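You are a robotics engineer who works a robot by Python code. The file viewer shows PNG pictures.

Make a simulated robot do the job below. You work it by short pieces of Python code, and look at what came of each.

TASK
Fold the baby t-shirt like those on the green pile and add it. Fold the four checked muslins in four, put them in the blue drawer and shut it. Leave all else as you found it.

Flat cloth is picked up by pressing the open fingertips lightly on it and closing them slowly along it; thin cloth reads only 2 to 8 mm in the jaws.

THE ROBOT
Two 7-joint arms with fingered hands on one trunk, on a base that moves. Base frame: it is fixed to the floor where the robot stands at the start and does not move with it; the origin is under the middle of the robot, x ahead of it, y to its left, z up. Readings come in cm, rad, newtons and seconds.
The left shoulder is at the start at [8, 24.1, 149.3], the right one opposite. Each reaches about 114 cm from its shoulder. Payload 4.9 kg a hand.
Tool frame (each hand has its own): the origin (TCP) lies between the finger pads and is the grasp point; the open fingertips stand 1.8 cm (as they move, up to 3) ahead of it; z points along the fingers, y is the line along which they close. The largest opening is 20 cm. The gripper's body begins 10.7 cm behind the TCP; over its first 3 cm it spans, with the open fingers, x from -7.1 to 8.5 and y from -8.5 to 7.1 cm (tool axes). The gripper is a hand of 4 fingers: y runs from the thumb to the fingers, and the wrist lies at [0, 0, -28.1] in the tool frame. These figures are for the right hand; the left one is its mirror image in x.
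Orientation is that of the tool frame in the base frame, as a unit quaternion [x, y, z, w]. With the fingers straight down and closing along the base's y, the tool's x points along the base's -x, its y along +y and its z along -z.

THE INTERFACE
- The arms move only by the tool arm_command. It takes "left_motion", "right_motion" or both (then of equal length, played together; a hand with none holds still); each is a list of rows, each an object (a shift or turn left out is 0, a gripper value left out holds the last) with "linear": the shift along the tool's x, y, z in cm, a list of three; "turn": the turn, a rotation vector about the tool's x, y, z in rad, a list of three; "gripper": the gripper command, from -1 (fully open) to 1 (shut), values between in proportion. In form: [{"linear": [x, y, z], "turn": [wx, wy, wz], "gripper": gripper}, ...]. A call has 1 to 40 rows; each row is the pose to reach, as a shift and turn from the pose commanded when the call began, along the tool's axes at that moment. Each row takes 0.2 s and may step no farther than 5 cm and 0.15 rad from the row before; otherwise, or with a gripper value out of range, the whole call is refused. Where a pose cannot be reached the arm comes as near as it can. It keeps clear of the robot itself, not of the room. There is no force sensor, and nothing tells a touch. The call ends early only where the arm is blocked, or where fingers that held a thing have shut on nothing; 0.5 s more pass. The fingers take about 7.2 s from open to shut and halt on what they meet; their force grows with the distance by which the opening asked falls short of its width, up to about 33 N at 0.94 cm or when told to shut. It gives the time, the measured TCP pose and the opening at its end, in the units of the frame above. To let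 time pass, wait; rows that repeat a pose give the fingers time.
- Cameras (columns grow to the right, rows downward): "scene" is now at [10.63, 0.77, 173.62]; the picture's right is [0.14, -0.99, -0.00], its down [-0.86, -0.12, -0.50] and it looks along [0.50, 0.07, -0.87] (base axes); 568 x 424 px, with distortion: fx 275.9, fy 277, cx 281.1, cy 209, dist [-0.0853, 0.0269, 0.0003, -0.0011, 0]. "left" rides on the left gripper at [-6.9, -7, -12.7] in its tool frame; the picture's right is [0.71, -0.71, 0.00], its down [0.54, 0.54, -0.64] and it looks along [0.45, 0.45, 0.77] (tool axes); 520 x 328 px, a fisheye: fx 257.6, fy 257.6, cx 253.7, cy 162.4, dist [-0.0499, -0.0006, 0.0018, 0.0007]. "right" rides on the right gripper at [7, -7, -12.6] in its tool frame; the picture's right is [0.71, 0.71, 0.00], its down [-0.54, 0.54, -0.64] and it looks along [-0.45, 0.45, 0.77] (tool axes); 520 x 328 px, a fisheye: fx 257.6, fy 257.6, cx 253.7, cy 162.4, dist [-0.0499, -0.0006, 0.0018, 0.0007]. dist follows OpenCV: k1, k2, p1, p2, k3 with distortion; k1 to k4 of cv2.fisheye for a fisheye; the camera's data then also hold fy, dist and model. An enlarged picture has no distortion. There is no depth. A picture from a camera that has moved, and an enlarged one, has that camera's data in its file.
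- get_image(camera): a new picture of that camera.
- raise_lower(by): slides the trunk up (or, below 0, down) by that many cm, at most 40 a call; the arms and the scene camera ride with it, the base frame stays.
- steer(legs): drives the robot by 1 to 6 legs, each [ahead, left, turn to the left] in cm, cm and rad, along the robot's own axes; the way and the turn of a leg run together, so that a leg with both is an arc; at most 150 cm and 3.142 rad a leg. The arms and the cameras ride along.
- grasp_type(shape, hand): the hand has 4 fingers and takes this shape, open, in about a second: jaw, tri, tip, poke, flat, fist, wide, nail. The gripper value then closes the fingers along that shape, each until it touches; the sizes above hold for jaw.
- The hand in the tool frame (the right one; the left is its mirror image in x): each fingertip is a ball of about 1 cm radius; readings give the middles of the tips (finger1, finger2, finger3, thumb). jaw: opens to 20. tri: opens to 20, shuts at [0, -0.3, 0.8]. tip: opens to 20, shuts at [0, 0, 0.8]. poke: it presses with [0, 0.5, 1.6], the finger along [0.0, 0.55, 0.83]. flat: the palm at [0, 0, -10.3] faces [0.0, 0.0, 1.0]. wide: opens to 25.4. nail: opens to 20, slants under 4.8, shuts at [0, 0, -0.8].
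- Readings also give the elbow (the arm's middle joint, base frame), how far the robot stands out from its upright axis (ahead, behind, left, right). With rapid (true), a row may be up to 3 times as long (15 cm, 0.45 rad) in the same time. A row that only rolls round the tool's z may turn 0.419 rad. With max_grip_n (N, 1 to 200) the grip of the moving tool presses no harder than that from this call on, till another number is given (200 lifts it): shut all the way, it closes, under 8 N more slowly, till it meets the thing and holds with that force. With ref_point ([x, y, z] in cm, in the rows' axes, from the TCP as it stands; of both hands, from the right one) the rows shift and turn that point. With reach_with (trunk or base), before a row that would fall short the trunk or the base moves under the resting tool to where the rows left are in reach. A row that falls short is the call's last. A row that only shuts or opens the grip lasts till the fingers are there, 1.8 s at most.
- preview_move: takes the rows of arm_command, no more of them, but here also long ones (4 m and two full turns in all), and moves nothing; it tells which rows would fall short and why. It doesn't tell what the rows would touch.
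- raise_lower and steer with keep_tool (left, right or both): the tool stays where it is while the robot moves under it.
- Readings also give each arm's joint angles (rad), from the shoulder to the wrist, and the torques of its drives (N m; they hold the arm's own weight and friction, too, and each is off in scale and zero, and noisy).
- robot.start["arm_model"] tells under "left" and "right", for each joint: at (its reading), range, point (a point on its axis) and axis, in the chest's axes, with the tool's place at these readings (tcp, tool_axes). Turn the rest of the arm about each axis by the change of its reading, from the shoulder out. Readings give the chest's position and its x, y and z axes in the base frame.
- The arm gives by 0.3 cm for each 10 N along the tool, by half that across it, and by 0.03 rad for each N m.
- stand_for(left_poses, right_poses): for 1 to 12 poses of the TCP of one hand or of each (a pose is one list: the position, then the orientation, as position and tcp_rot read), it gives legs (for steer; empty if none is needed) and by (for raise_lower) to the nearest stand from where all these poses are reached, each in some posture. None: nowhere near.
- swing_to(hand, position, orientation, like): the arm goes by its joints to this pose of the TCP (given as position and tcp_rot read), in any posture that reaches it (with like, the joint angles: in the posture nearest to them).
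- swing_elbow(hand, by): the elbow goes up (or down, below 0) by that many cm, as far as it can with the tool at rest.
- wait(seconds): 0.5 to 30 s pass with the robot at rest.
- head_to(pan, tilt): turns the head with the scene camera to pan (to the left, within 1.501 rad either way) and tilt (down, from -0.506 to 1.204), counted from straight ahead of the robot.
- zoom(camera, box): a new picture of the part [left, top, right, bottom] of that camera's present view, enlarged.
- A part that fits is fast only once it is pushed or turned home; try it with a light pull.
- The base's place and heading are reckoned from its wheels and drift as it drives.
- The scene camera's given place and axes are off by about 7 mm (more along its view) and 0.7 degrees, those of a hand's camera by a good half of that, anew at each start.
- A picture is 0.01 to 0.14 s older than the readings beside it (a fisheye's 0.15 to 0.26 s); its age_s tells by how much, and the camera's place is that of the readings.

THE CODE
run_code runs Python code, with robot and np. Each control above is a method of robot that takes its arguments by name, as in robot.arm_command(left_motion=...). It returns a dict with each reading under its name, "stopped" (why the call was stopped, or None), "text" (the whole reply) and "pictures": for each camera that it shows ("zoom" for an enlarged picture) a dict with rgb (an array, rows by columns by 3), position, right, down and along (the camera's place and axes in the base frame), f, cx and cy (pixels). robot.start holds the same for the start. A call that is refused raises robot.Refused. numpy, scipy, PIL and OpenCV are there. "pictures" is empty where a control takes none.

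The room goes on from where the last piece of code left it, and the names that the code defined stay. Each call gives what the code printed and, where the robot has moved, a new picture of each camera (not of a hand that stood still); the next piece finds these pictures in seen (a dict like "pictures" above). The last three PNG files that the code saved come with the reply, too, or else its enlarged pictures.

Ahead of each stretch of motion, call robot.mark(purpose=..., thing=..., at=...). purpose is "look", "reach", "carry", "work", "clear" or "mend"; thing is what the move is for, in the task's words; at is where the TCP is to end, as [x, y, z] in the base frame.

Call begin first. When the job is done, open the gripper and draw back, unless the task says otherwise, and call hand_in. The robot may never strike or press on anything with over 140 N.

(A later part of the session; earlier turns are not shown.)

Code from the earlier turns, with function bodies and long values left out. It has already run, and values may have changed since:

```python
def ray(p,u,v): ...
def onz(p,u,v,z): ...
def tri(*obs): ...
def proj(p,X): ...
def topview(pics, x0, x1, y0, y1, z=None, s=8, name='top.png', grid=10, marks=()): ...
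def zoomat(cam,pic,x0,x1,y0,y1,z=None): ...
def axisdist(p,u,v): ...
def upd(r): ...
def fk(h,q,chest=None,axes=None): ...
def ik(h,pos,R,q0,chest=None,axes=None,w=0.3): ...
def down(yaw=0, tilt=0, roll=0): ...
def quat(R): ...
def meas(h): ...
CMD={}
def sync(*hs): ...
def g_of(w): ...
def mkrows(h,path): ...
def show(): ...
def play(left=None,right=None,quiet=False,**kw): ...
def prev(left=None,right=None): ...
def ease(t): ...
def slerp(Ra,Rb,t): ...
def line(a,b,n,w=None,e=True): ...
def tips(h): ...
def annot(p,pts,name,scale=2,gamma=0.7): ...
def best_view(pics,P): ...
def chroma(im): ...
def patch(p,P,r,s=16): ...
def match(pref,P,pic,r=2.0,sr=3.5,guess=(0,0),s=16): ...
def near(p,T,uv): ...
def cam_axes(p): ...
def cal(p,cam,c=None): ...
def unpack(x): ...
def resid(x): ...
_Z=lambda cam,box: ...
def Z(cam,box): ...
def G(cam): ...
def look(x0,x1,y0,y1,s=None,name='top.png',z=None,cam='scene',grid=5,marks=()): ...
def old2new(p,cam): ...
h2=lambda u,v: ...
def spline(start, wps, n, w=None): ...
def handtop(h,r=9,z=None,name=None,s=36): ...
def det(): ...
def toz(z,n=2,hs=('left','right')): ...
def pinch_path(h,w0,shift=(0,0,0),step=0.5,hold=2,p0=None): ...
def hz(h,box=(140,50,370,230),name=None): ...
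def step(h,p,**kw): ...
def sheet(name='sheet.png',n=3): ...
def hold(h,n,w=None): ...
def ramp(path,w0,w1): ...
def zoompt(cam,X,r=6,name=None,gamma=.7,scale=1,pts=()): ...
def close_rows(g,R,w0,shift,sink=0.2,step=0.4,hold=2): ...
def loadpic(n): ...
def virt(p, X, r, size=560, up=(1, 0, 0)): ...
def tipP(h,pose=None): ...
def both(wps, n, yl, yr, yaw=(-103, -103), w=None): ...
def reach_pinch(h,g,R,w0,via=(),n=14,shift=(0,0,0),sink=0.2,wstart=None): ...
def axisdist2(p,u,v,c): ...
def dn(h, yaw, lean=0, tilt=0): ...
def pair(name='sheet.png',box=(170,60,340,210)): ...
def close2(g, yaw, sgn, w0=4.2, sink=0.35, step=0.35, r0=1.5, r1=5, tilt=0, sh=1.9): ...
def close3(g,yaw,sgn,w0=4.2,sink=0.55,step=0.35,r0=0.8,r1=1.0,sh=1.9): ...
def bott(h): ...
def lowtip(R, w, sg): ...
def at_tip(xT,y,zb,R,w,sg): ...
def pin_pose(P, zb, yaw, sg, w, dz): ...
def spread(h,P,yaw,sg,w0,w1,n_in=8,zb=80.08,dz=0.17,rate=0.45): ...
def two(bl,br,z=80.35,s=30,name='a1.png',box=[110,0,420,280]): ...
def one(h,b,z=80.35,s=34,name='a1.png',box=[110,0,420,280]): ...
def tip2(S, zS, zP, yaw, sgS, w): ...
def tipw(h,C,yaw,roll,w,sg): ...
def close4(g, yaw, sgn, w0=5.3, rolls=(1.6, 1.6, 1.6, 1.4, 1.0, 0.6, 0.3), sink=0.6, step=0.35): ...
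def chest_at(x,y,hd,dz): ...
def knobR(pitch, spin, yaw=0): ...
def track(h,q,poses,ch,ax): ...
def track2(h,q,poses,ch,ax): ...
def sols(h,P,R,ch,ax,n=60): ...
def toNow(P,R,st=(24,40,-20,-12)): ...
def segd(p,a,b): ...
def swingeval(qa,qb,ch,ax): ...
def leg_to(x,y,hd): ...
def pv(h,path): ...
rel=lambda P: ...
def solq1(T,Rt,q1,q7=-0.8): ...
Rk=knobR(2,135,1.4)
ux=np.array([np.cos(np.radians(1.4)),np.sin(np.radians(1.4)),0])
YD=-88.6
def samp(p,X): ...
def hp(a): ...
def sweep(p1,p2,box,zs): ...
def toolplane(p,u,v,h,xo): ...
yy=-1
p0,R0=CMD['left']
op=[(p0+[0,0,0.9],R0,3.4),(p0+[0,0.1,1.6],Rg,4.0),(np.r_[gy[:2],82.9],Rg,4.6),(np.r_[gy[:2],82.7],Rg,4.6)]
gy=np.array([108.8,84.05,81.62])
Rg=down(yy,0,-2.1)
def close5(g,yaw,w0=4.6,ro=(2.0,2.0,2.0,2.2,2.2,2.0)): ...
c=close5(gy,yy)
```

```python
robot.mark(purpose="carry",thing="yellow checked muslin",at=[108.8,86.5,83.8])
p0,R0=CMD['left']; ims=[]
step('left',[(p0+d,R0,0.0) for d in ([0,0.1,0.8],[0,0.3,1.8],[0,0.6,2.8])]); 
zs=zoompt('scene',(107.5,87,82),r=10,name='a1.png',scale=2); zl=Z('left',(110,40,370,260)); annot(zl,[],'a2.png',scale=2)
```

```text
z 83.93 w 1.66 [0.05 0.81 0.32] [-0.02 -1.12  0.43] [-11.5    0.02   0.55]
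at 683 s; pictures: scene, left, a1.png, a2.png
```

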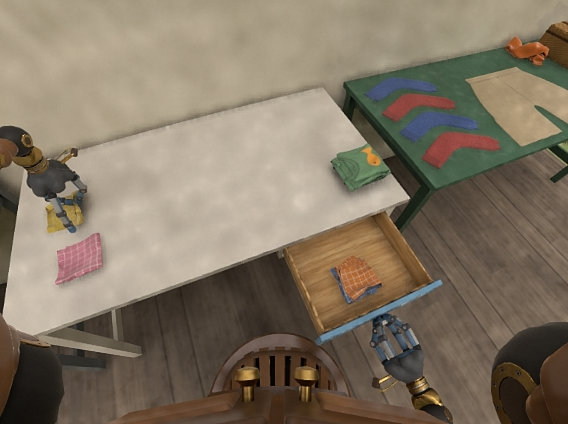

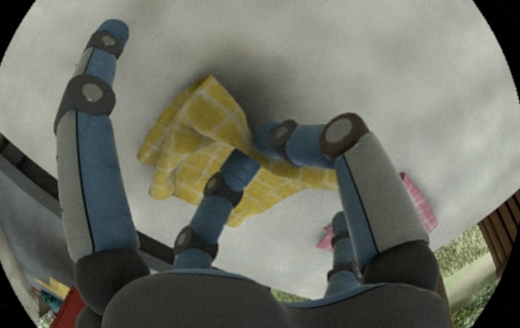

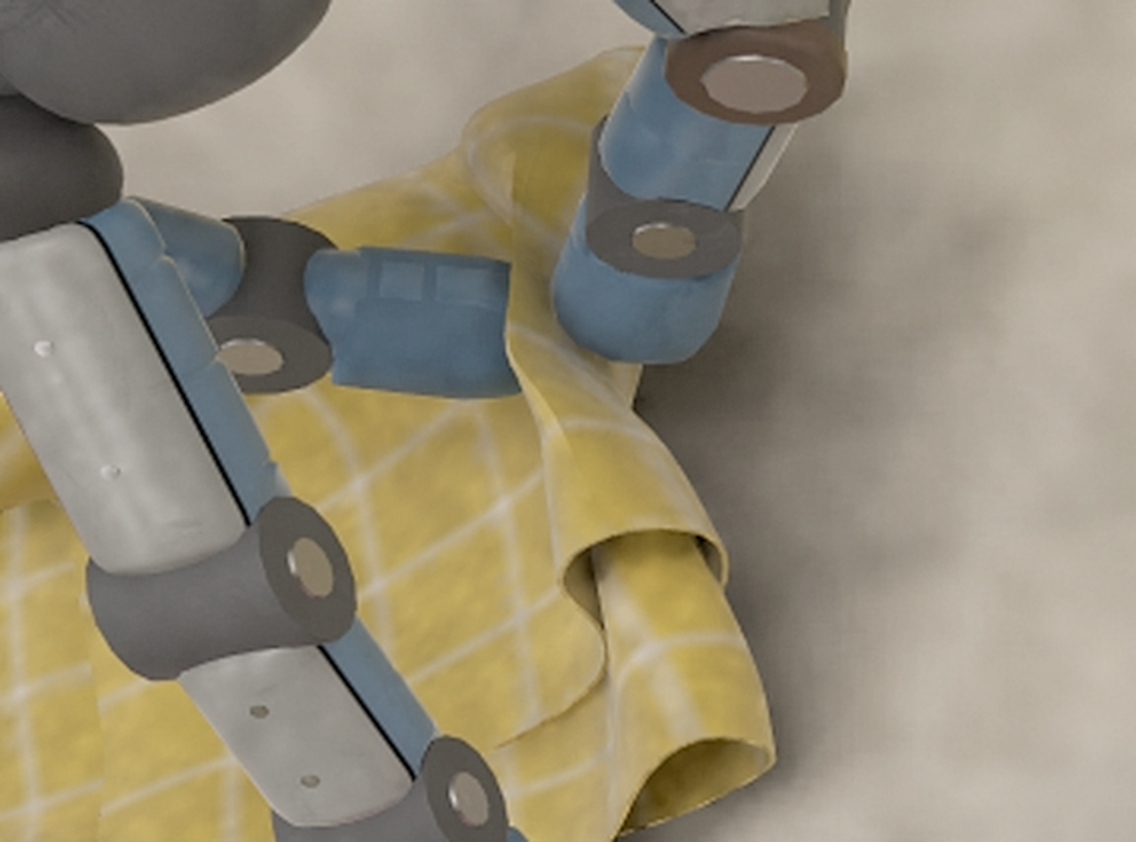

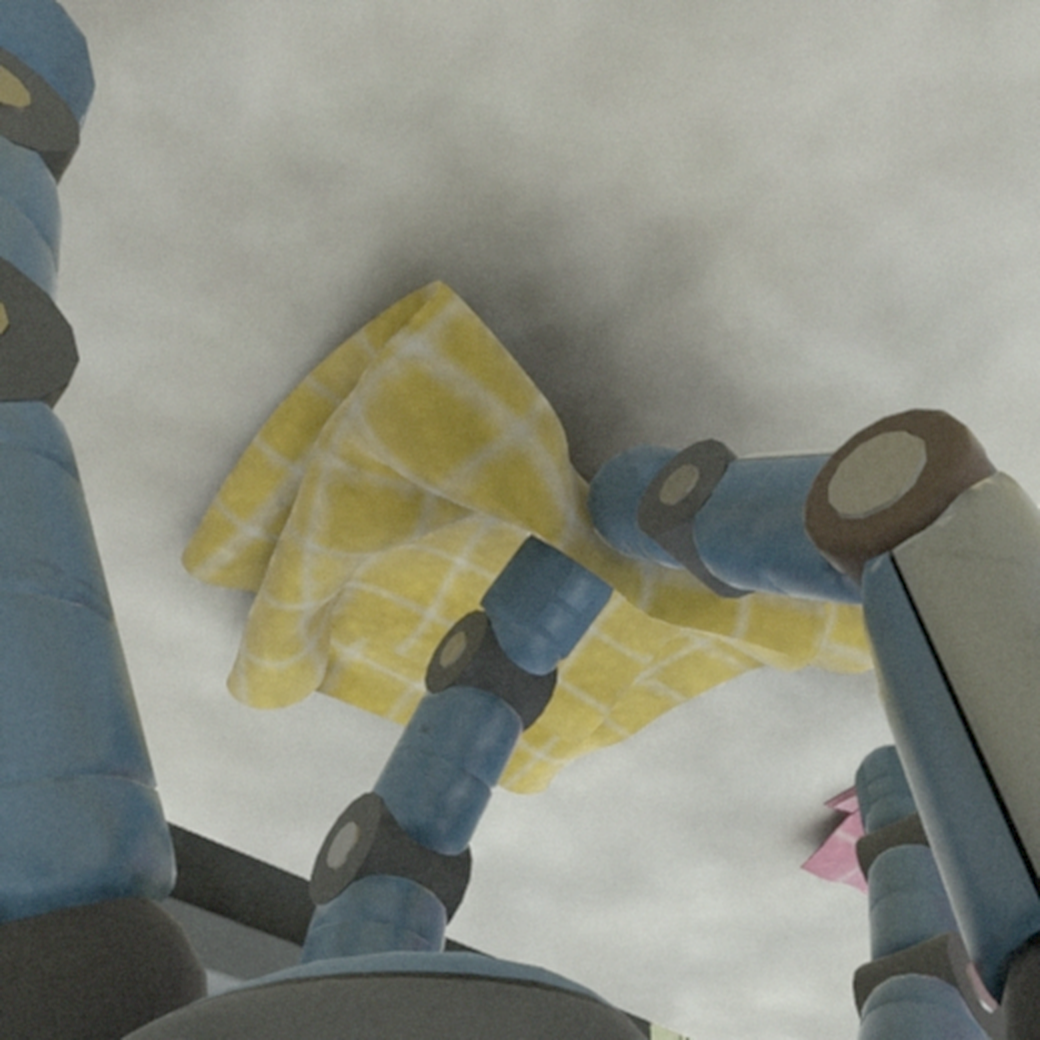

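```python
step('left',[(p0+d,R0,0.0) for d in ([0,1.0,4.2],[0,1.6,5.6],[0,2.3,7.0])]); 
zs=zoompt('scene',(107.5,89,84.5),r=11,name='a1.png',scale=2); zl=Z('left',(110,20,390,260)); annot(zl,[],'a2.png',scale=2)
```

```text
z 88.11 w 1.44 [0.05 0.81 0.32] [-0.01 -1.16  0.55] [-11.5    0.02   0.55]
at 684 s; pictures: scene, left, a1.png, a2.png
```

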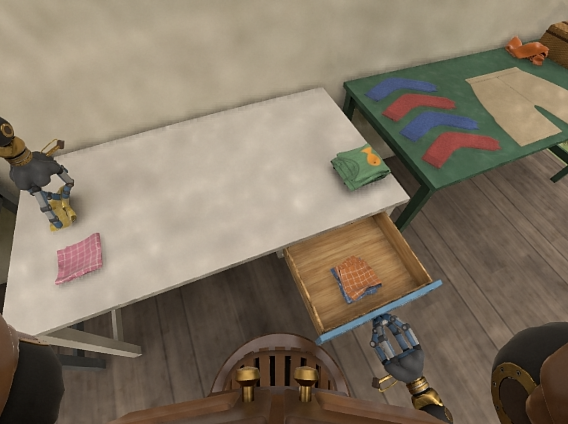

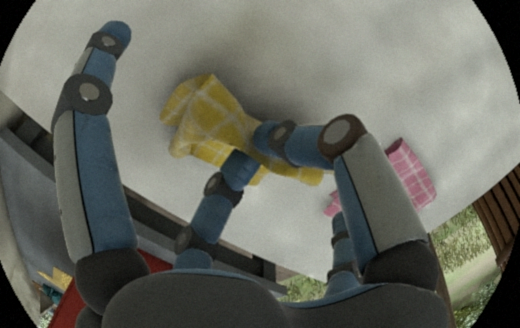

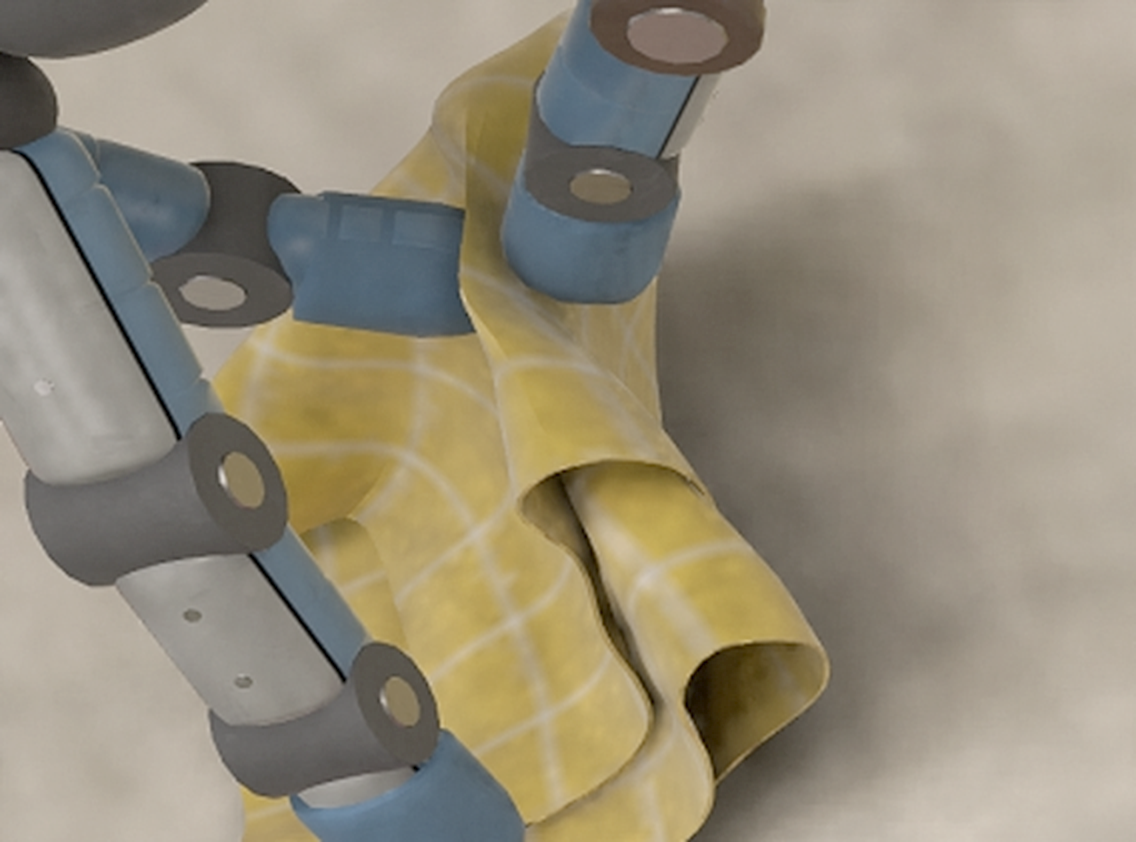

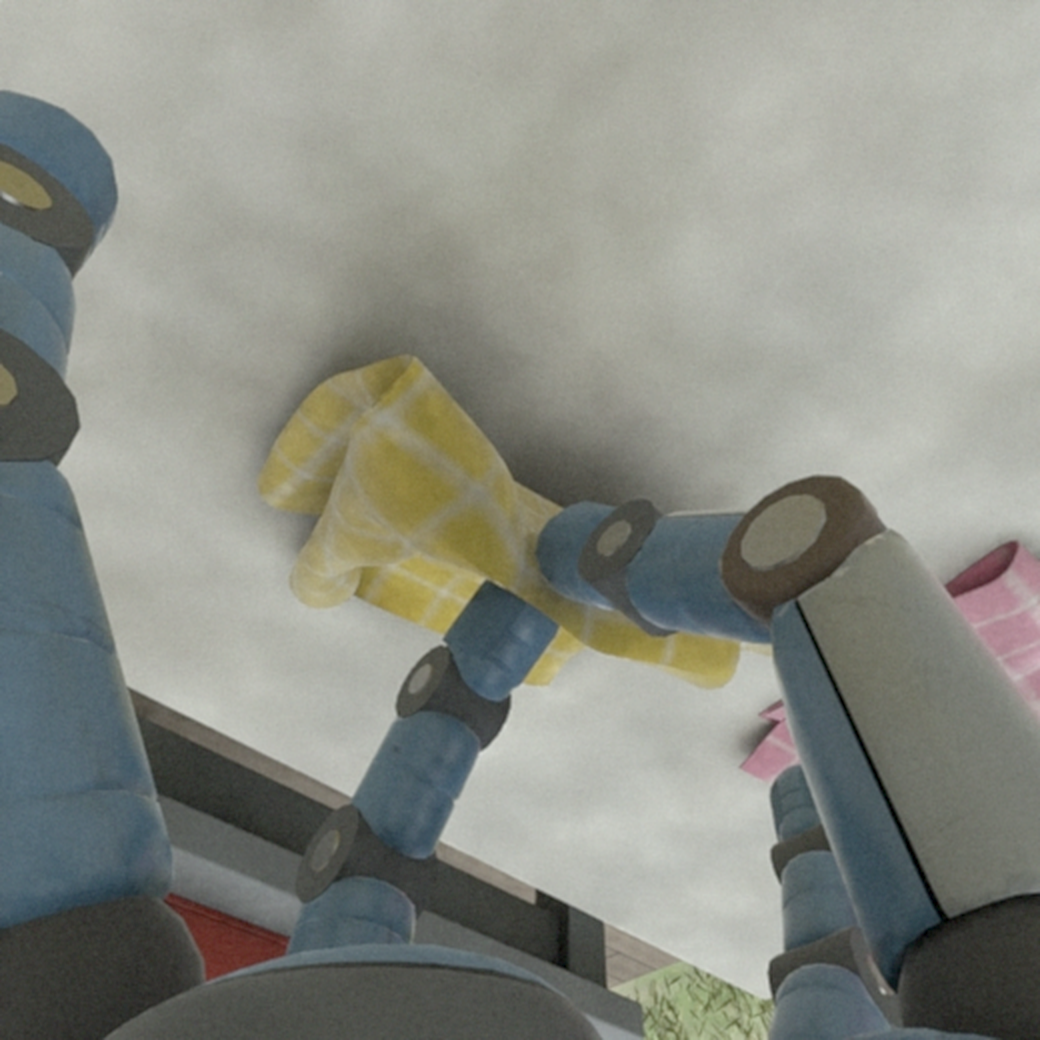

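```python
robot.mark(purpose="carry",thing="yellow checked muslin",at=[106,86,98])
Lp=spline(CMD['left'],[((108.5,89.3,93),R0),((106,86,98),down(-8,0,-2))],8,0.0)
r=play(left=Lp)
zs=zoompt('scene',(106,86,91),r=13,name='a1.png',scale=2); zl=Z('left',(110,20,390,260)); annot(zl,[],'a2.png',scale=2)
```

```text
left pos [105.92  86.03  98.04] err [-0.08  0.03  0.04] w 1.44 q [ 1.39  1.5  -1.72  1.43  1.48 -1.42  1.84] elb [66.3, 96.7, 133.1]
right pos [38.27  0.79 69.88] err [-0.14  0.    0.05] w 2.33 q [ 0.14 -0.73  0.45  1.49  2.24 -1.23 -1.56] elb [-1.0, 26.1, 101.0]
at 686 s; pictures: scene, left, a1.png, a2.png
```

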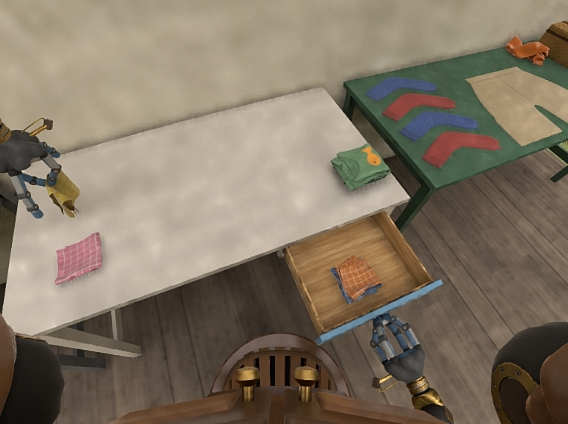

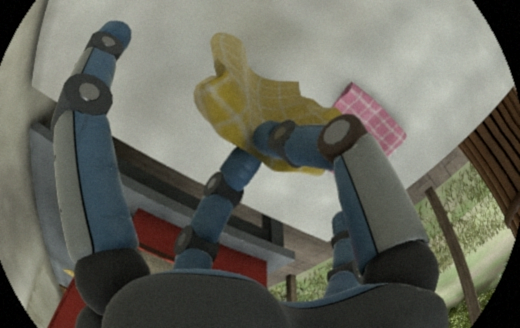

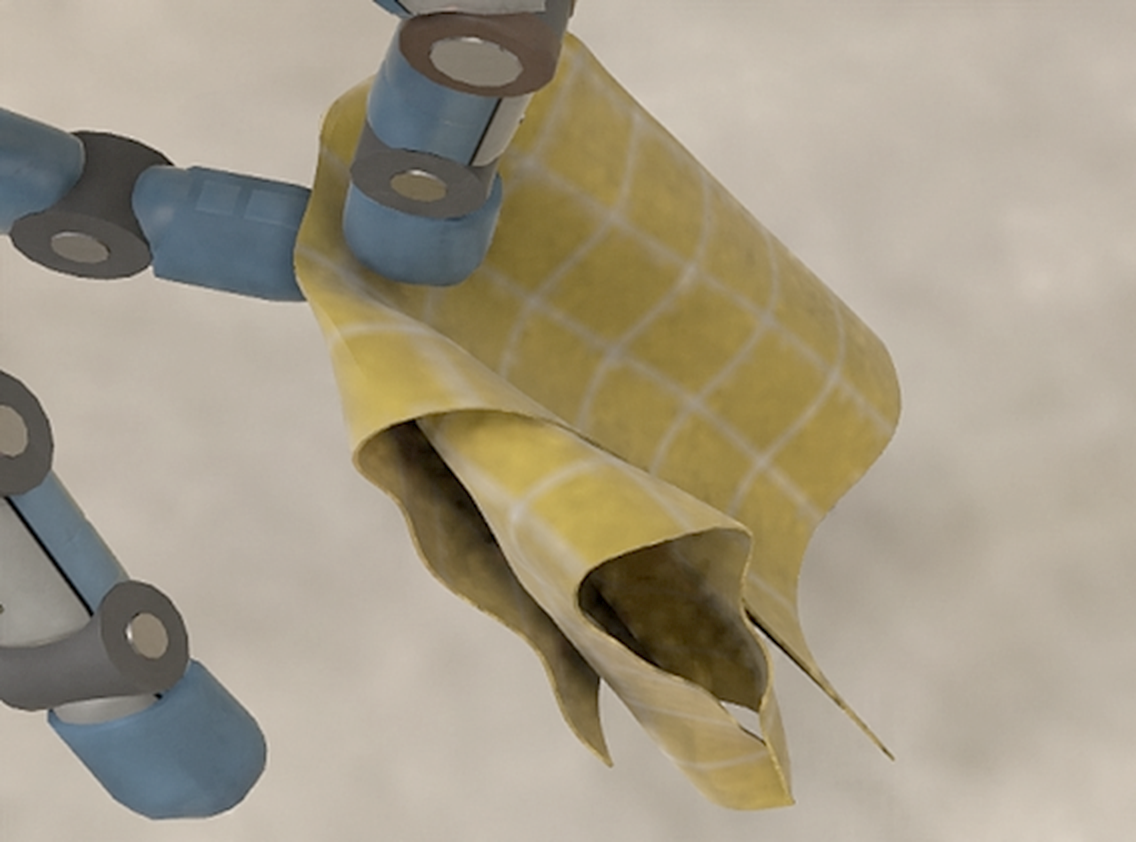

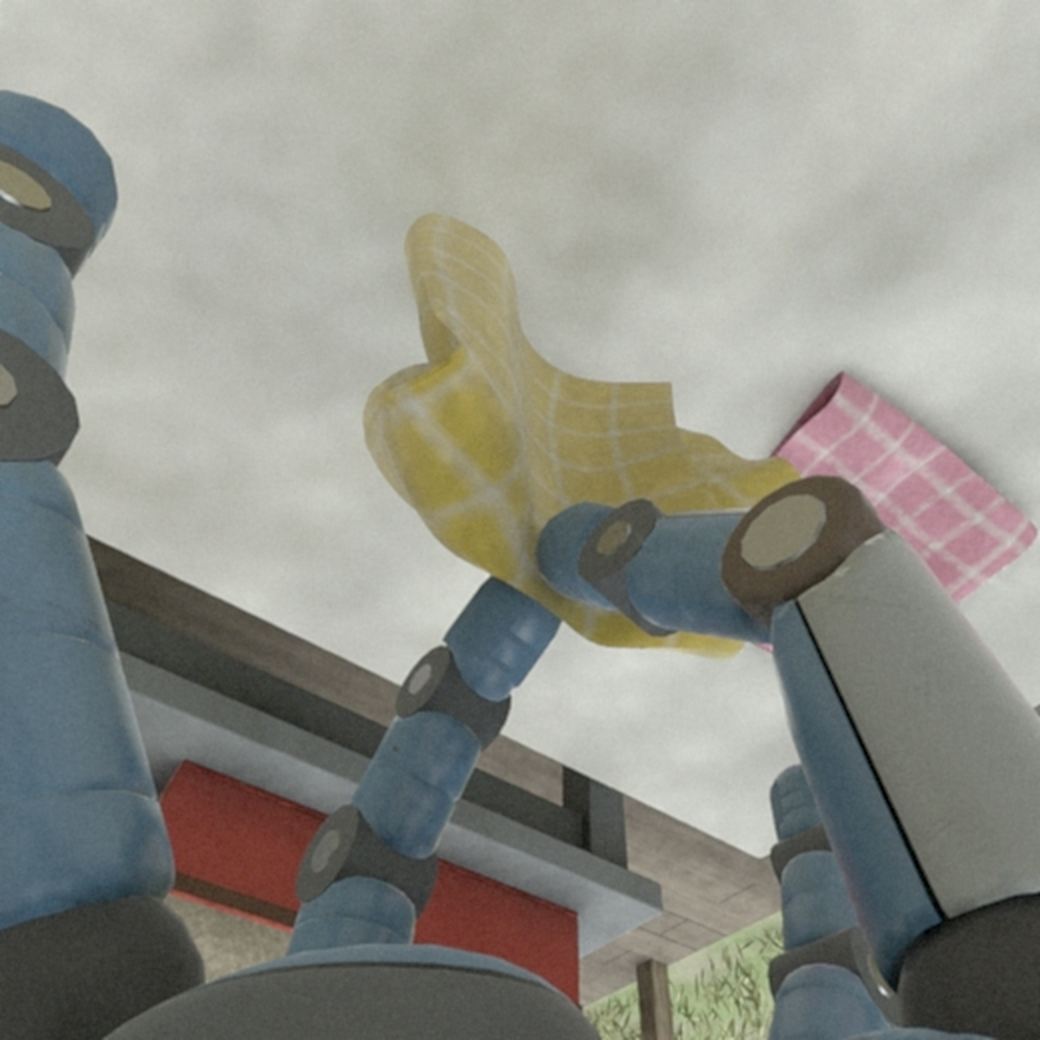

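```python
pR,_=CMD['right']
RS_=knobR(78,135,1.4)
def rp():
    a=[(pR,Rk,3.2),(pR,Rk,3.9),(pR-ux*0.3,Rk,4.6),(pR-ux*1.0,Rk,4.6)]
    return a+spline((pR-ux*1.0,Rk),[(pR-ux*4.2+[0,0,1.5],knobR(8,135,1.4)),(pR-ux*3.5+[0,0,10],knobR(32,135,1.4)),((44,-0.5,84.5),knobR(60,135,1.4)),((54,-1.3,78),RS_),((55,-1.5,74),RS_)],28,4.6)
Rp=rp(); print(pv('right',Rp))
print(pv('right',[Rp[i] for i in (8,14,20,26,31)]+[(np.array([55,-1.5,69.]),RS_,4.6),(np.array([59,-1.5,69.]),RS_,4.6)]))
# clearance of fingertips and palm from the drawer front
def handpts(p,R,w):
    r=w/2+0.95; pts=[]
    for d in ((1,0),(0,1),(-1,0),(0,-1)):
        for rr,h in ((r,-0.8),(r+1.9,1.6),(min(r+3.8,7.4),4.6),(6.0,10.7)): pts.append((d[0]*rr,d[1]*rr,-h))
    pts.append((7,-7,-12.6)); return p+np.array(pts)@R.T
def clr(P):
    dx=np.maximum(np.maximum(37.5-P[:,0],P[:,0]-42.6),0); dz=np.maximum(P[:,2]-76.8,0); return (np.hypot(dx,dz)-1.2).min()
print([round(clr(handpts(*it)),1) for it in Rp])
```

```text
every row is in reach
every row is in reach
[np.float64(-1.2), np.float64(-1.2), np.float64(-1.2), np.float64(-1.2), np.float64(-1.2), np.float64(-0.5), np.float64(0.4), np.float64(0.9), np.float64(0.8), np.float64(0.6), np.float64(0.4), np.float64(1.0), np.float64(1.9), np.float64(1.9), np.float64(2.0), np.float64(2.1), np.float64(2.9), np.float64(3.8), np.float64(4.4), np.float64(4.7), np.float64(4.7), np.float64(4.8), np.float64(5.3), np.float64(5.4), np.float64(5.7), np.float64(6.0), np.float64(6.0), np.float64(5.8), np.float64(5.5), np.float64(5.4), np.float64(5.3), np.float64(5.3)]
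at 687 s; pictures: scene
```

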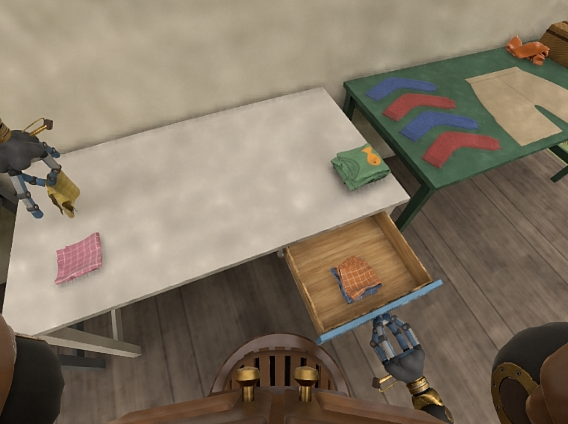

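```python
a=[(pR,Rk,3.2),(pR,Rk,3.9),(pR-ux*0.3,Rk,4.6),(pR-ux*1.0,Rk,4.6)]
Rp=a+spline((pR-ux*1.0,Rk),[(pR-ux*5.2+[0,0,1.2],knobR(6,135,1.4)),(pR-ux*4.3+[0,0,10],knobR(32,135,1.4)),((44,-0.5,84),knobR(60,135,1.4)),((54,-1.3,78),RS_),((55,-1.5,73.5),RS_)],28,4.6)
Lp=spline(CMD['left'],[((92,66,98),down(-35)),((77,46,98),down(-62))],32,0.0)
r=robot.preview_move(left_motion=mkrows('left',Lp),right_motion=mkrows('right',Rp)); print(r['text'][:200])
robot.mark(purpose="mend",thing="orange checked muslin",at=[55,-1.5,73.5])
r=play(left=Lp,right=Rp)
zr=Z('right',(120,0,400,250)); annot(zr,[],'a2.png',scale=2); zs=zoompt('scene',(55,1,68),r=13,name='a1.png',scale=2); print(tips('right').round(2))
```

```text
every row is in reach
left fingertips at the last pose, as now bent (base frame): [[82.4, 35.9, 97.4], [77.7, 46.4, 97.7], [71.6, 56.2, 97.3], [75.9, 45.4, 97.5]]
right fingertips at the last pose, as
left pos [77.01 45.94 98.02] err [ 0.01 -0.06  0.02] w 1.44 q [ 1.09  1.46 -1.82  2.36  1.32 -1.48  2.14] elb [75.8, 87.1, 131.09]
right pos [54.96 -1.5  73.48] err [-0.04  0.   -0.02] w 4.66 q [-0.11 -0.35  0.25  2.19  0.18 -1.67  0.33] elb [12.5, 16.7, 93.6]
[[57.38  0.8  73.15]
 [57.44 -3.73 73.15]
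 [52.8  -3.91 72.23]
 [52.78  0.8  72.22]]
at 694 s; pictures: scene, right, left, a2.png, a1.png
```

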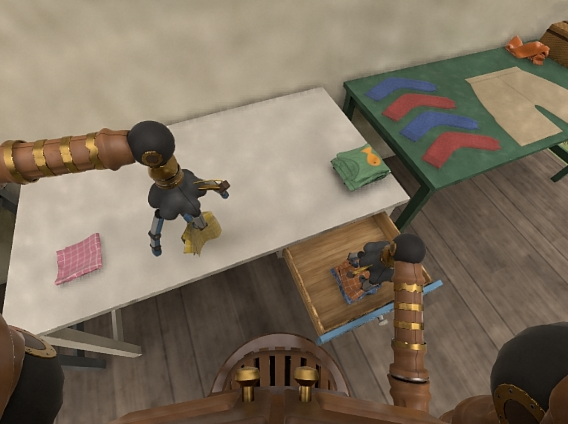

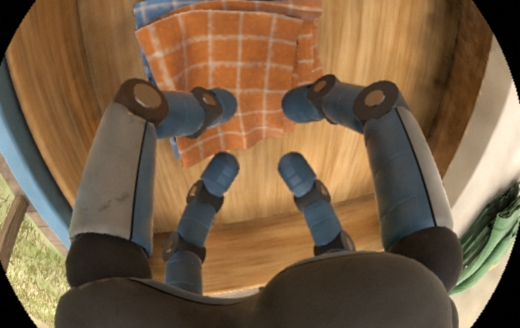

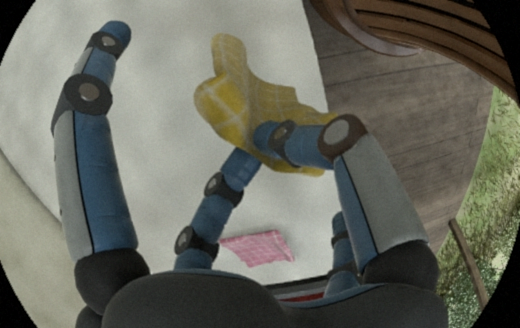

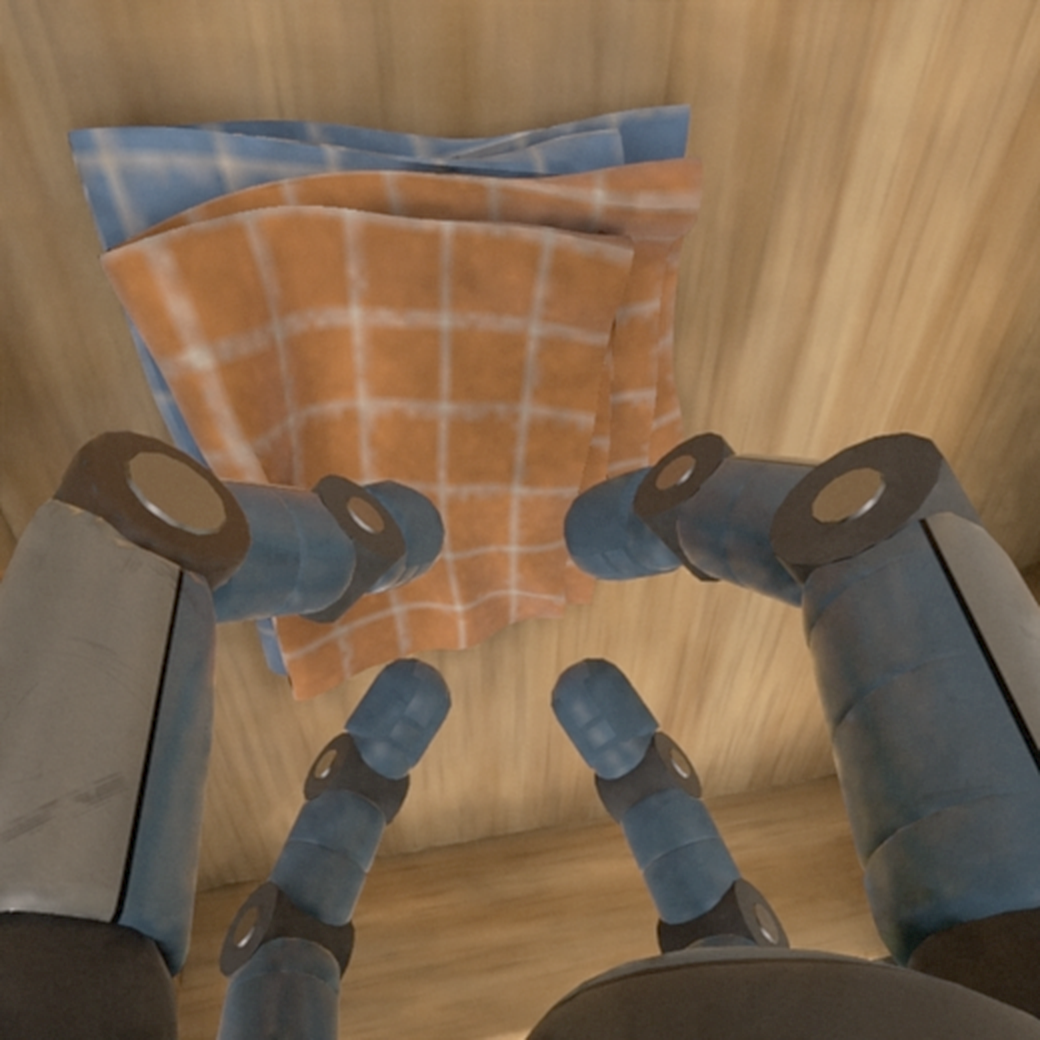

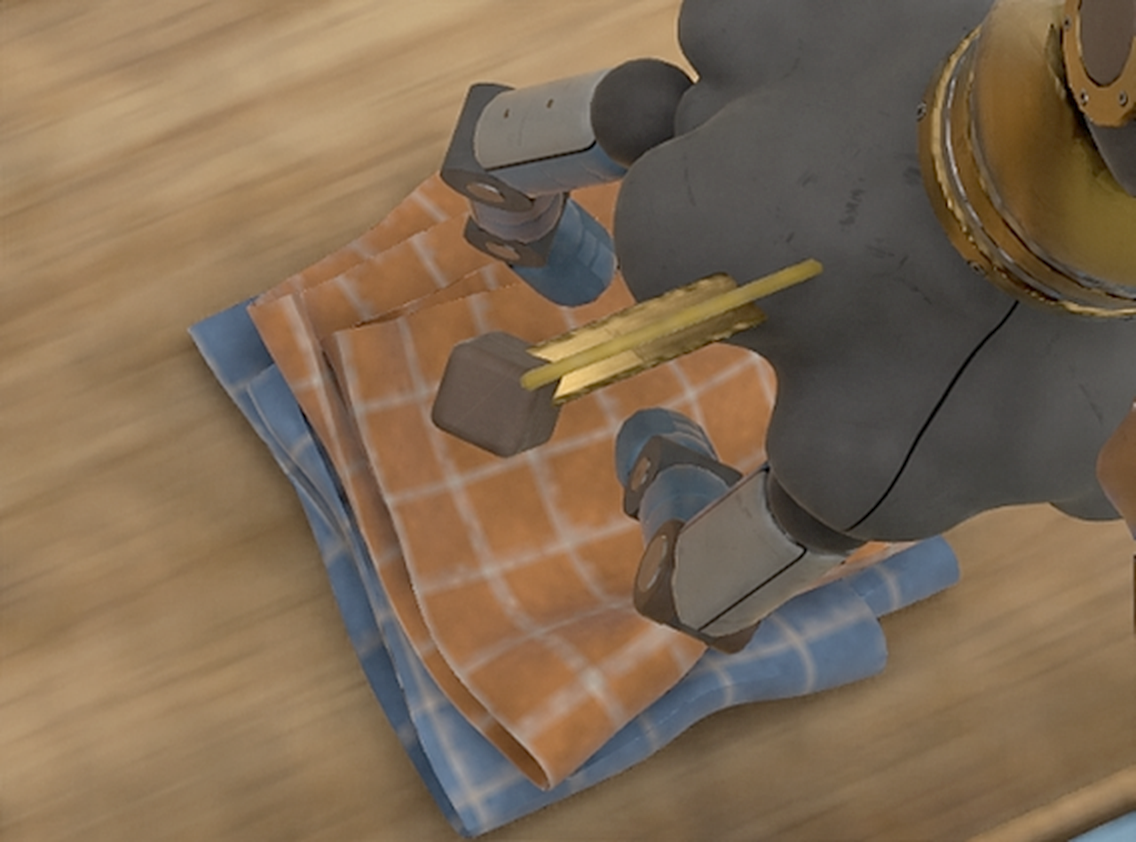

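```python
for a,b in (((413,398),(533,325)),((446,487),(447,318)),((488,568),(356,318)),((532,634),(278,325)),((598,690),(198,358)),((531,463),(446,408)),((571,545),(362,404)),((336,333),(632,243)),((545,785),(103,258))):
    X,e=tri((zs,*h2(*a)),(zr,*h2(*b))); print(X.round(1),e)
for z in (68,68.5,69,69.5):
    P=[onz(zr,*h2(*b),z) for b in ((533,325),(447,318),(356,318),(524,410),(446,408),(362,404))]
    print(z,[round(np.linalg.norm(P[i]-P[j]),2) for i,j in ((0,1),(1,2),(3,4),(4,5),(1,4))])
```

```text
[57.1  3.9 66.8] [0.1, 0.1]
[54.7  4.3 67.4] [0.09, 0.09]
[52.4  4.6 68.6] [0.09, 0.09]
[50.7  4.6 69. ] [0.03, 0.03]
[48.9  4.  69.6] [0.04, 0.04]
[54.4  2.4 68.1] [0.02, 0.02]
[52.3  2.7 68.7] [0.04, 0.04]
[58.4  6.  69.8] [0.18, 0.18]
[47.5  5.9 68.8] [0.06, 0.06]
68 [np.float64(2.15), np.float64(2.15), np.float64(2.1), np.float64(2.14), np.float64(2.09)]
68.5 [np.float64(2.09), np.float64(2.09), np.float64(2.04), np.float64(2.08), np.float64(2.03)]
69 [np.float64(2.03), np.float64(2.03), np.float64(1.98), np.float64(2.02), np.float64(1.97)]
69.5 [np.float64(1.97), np.float64(1.97), np.float64(1.92), np.float64(1.96), np.float64(1.92)]
at 694 s; pictures: none, as the robot has not moved
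```

```python
P0=np.array([55.0,-1.1,69.8])
Rp=line(CMD['right'],(P0,RS_),5,4.6)+line((P0,RS_),(P0+[2.2,0.2,0],RS_),5,4.6,e=False)
robot.mark(purpose="mend",thing="orange checked muslin",at=[57.2,-0.9,69.8])
r=play(right=Rp); bott('right')
zr=Z('right',(120,0,400,250)); annot(zr,[],'a2.png',scale=2); zs=zoompt('scene',(55,1,68),r=13,name='a1.png',scale=2)
```

```text
left pos [77.03 45.97 98.02] err [ 0.03 -0.03  0.02] w 1.44 q [ 1.09  1.46 -1.82  2.36  1.32 -1.48  2.14] elb [75.8, 87.1, 131.09]
right pos [57.16 -0.9  69.75] err [-0.04  0.   -0.05] w 4.66 q [-0.12 -0.32  0.22  2.08  0.15 -1.58  0.35] elb [13.7, 16.4, 93.2]
right z 69.75 w 4.66 bottoms [68.42 68.42 67.5  67.49]
at 696 s; pictures: scene, right, a2.png, a1.png
```

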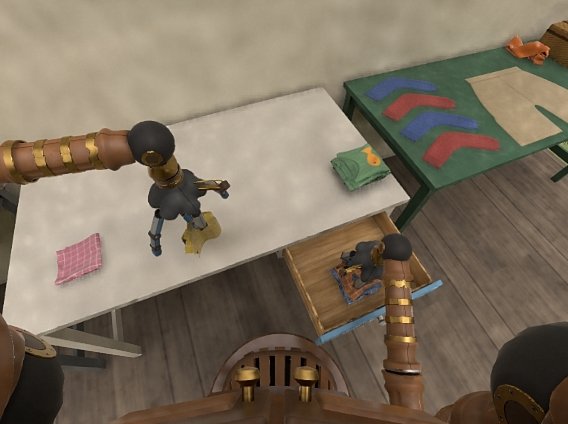

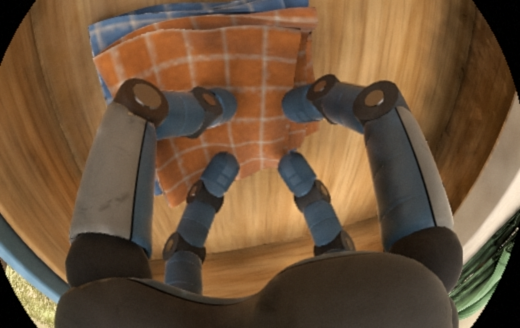

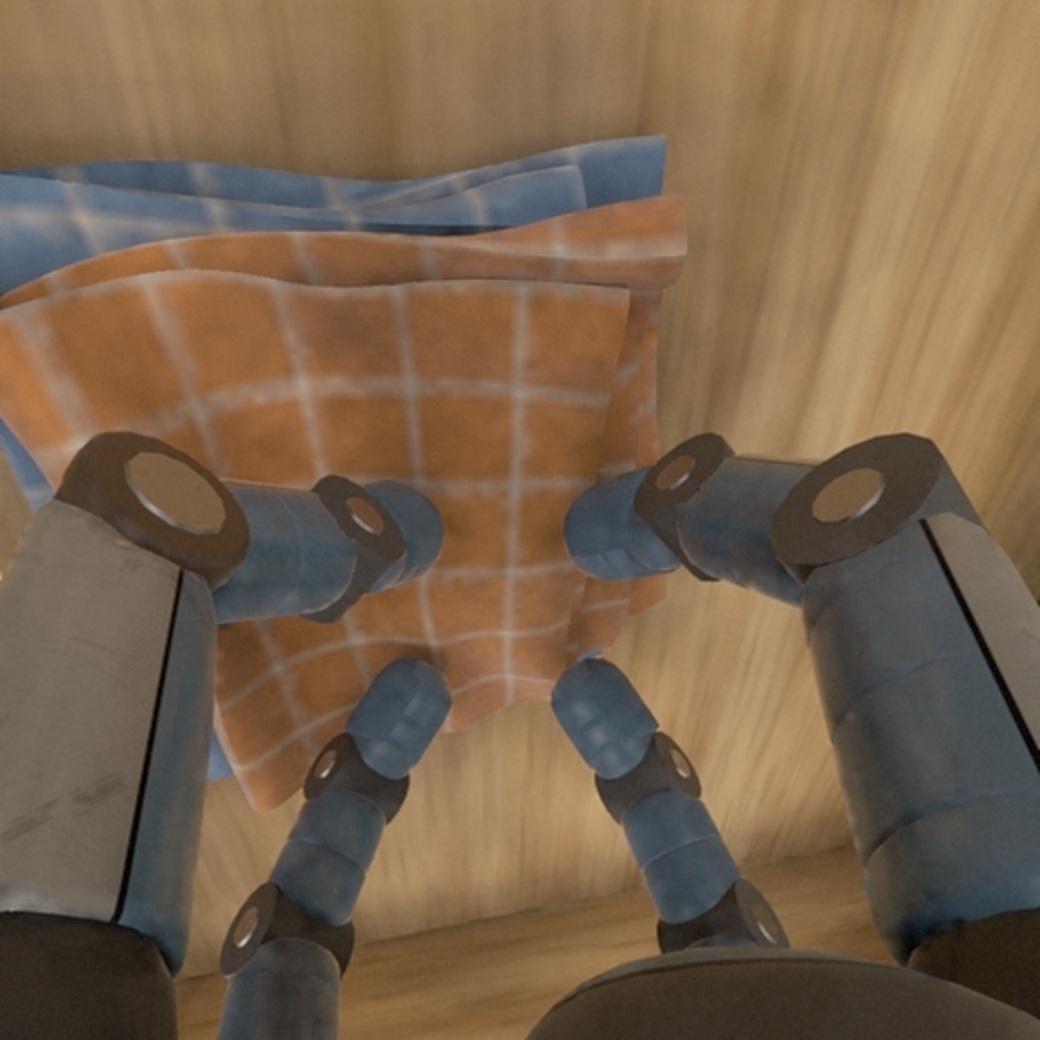

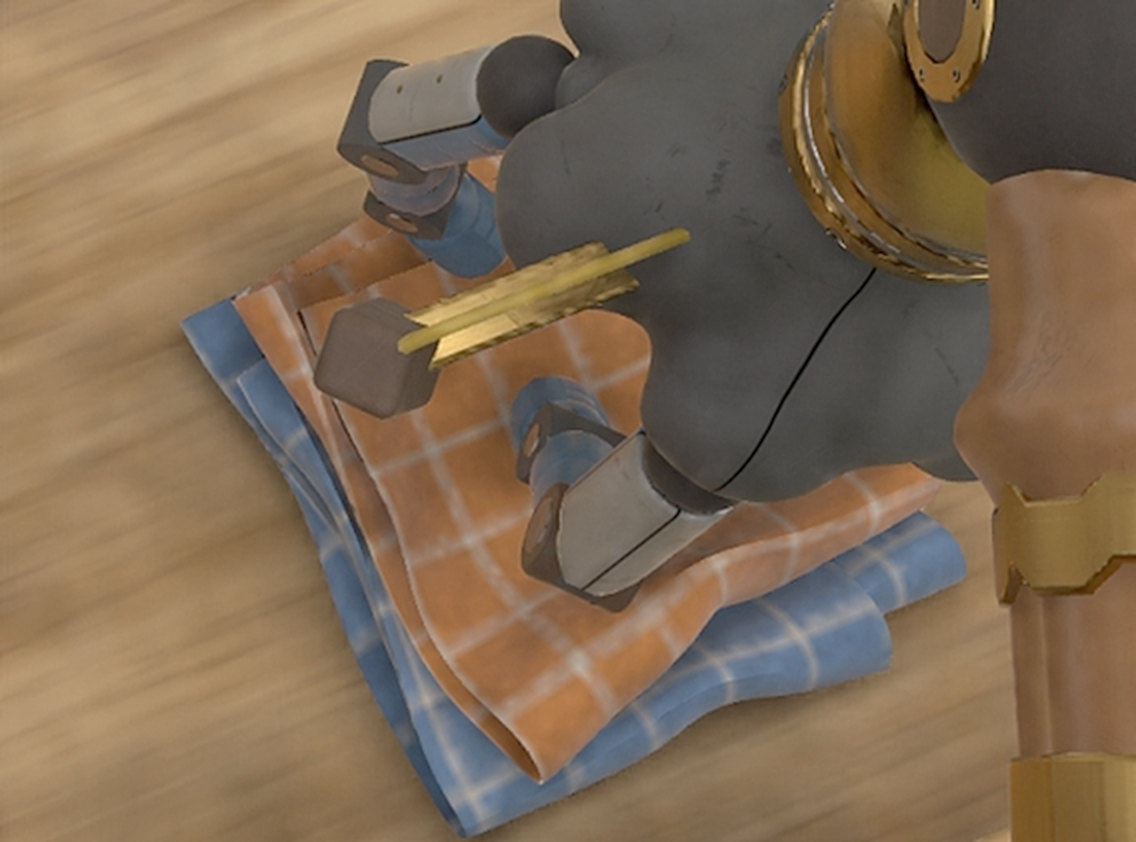

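```python
P1=np.array([57.2,-0.9,69.8])
Rp=[(P1+[0.1,0,-0.2],RS_,4.6),(P1+[0.5,0.05,-0.3],RS_,4.6),(P1+[0.95,0.1,-0.3],RS_,4.6),(P1+[1.4,0.2,-0.3],RS_,4.6),(P1+[1.8,0.3,-0.3],RS_,4.6)]
r=play(right=Rp); bott('right')
zr=Z('right',(80,0,360,250)); annot(zr,[],'a2.png',scale=2); zs=zoompt('scene',(55,1,68),r=13,name='a1.png',scale=2)
```

```text
left pos [77.04 45.98 98.02] err [ 0.04 -0.02  0.02] w 1.44 q [ 1.09  1.46 -1.82  2.36  1.32 -1.48  2.14] elb [75.8, 87.1, 131.09]
right pos [58.97 -0.6  69.46] err [-0.03  0.   -0.04] w 4.66 q [-0.13 -0.28  0.21  2.05  0.14 -1.58  0.36] elb [15.2, 16.0, 92.9]
right z 69.46 w 4.66 bottoms [68.13 68.13 67.21 67.2 ]
at 698 s; pictures: scene, right, a2.png, a1.png
```

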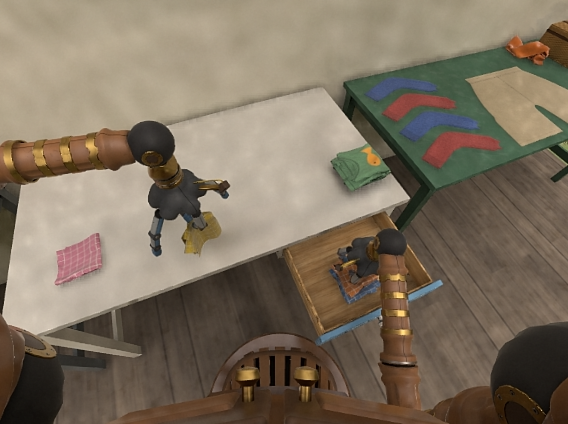

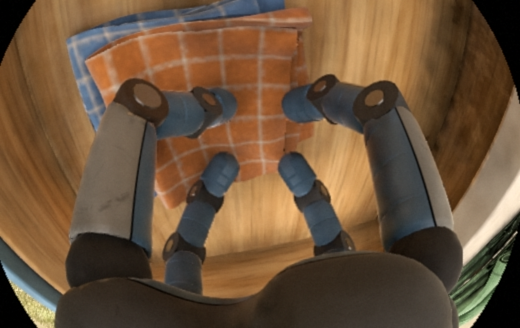

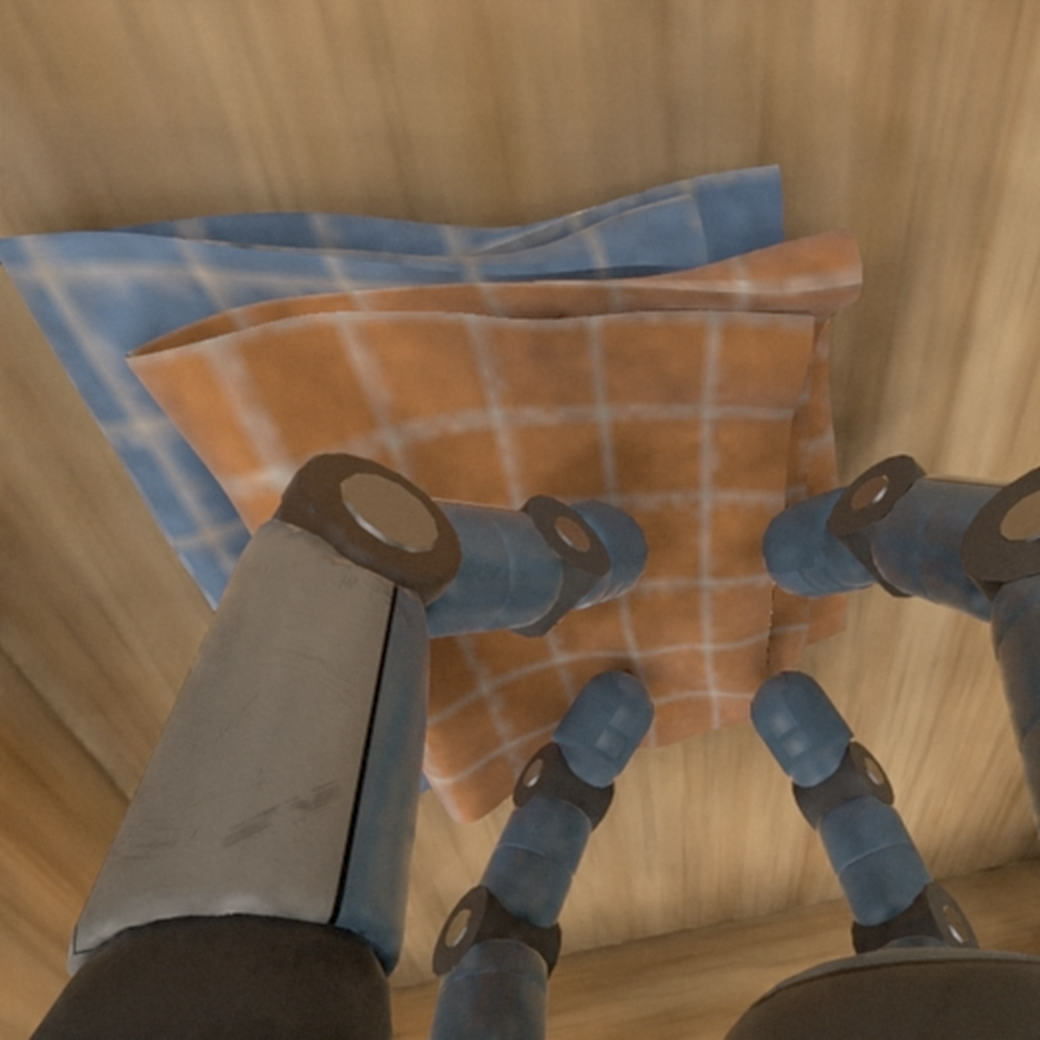

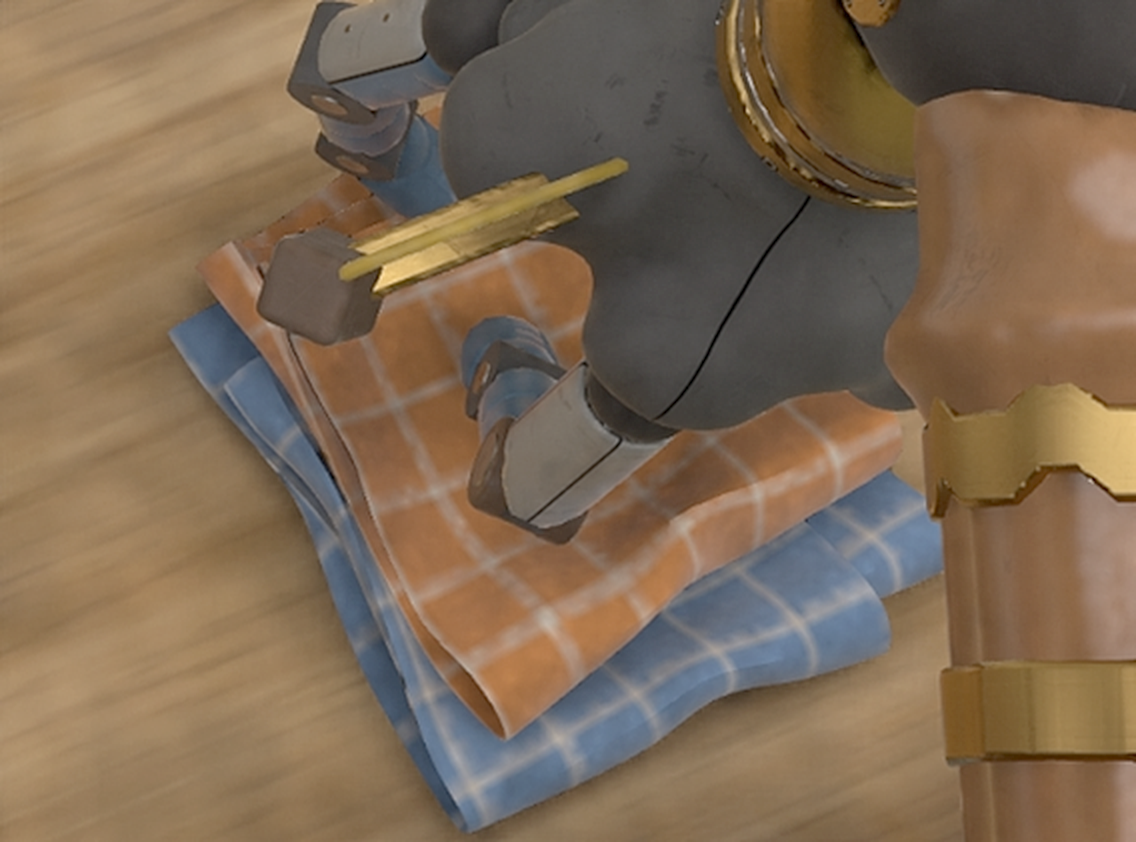

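```python
Kp=pR-ux*4.6
Rp=spline(CMD['right'],[((58.3,-0.6,74),RS_),((54,-0.8,79),RS_),((44,-0.2,84),knobR(60,135,1.4)),(pR-ux*4.6+[0,0,10],knobR(32,135,1.4)),(pR-ux*5.6+[0,0,1.8],knobR(8,135,1.4)),(Kp,Rk)],30,4.6)
Lp=hold('left',8,0.0)+spline(CMD['left'],[((67,24,97),down(-80)),((64.8,6,92),down(YD,0,-8)),((66.6,1.5,84.5),down(YD,0,-28))],24,0.0)
Rp=Rp+[Rp[-1]]*2
print([round(min(np.linalg.norm((a[0]-a[1][:,2]*s)-(b[0]-b[1][:,2]*t)) for s in (0,14,28) for t in (0,14,28))) for a,b in zip(Lp,Rp)])
print(min(clr(handpts(*it)) for it in Rp[:-3]))
r=robot.preview_move(left_motion=mkrows('left',Lp),right_motion=mkrows('right',Rp)); print(r['text'][:100])
if 'every row' in r['text']:
    robot.mark(purpose="carry",thing="yellow checked muslin",at=[66.6,1.5,84.5])
    r=play(left=Lp,right=Rp)
    zs=zoompt('scene',(61,1,72),r=17,name='a1.png',scale=2); zl=Z('left',(150,0,400,230)); annot(zl,[],'a2.png',scale=2)
    look(42,68,-14,16,z=67.8,name='top.png')
```

```text
[52, 53, 53, 53, 52, 52, 53, 53, 53, 52, 52, 51, 49, 48, 46, 45, 44, 43, 42, 42, 41, 40, 39, 38, 38, 38, 38, 37, 37, 36, 36, 36]
1.8198282589767352
every row is in reach
left fingertips at the last pose, as now bent (base frame): [[67.2, -10.0, 83.
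left pos [66.67  1.5  84.48] err [ 0.07  0.   -0.02] w 1.44 q [-0.22  1.32 -1.93  1.58  0.93 -1.56  2.34] elb [74.3, 33.8, 124.4]
right pos [33.77  0.67 69.93] err [-0.04 -0.    0.1 ] w 4.66 q [ 0.17 -0.75  0.51  1.45  2.23 -1.32 -1.56] elb [-1.5, 27.0, 102.0]
scale 34
at 706 s; pictures: scene, right, left, a1.png, a2.png, top.png
```

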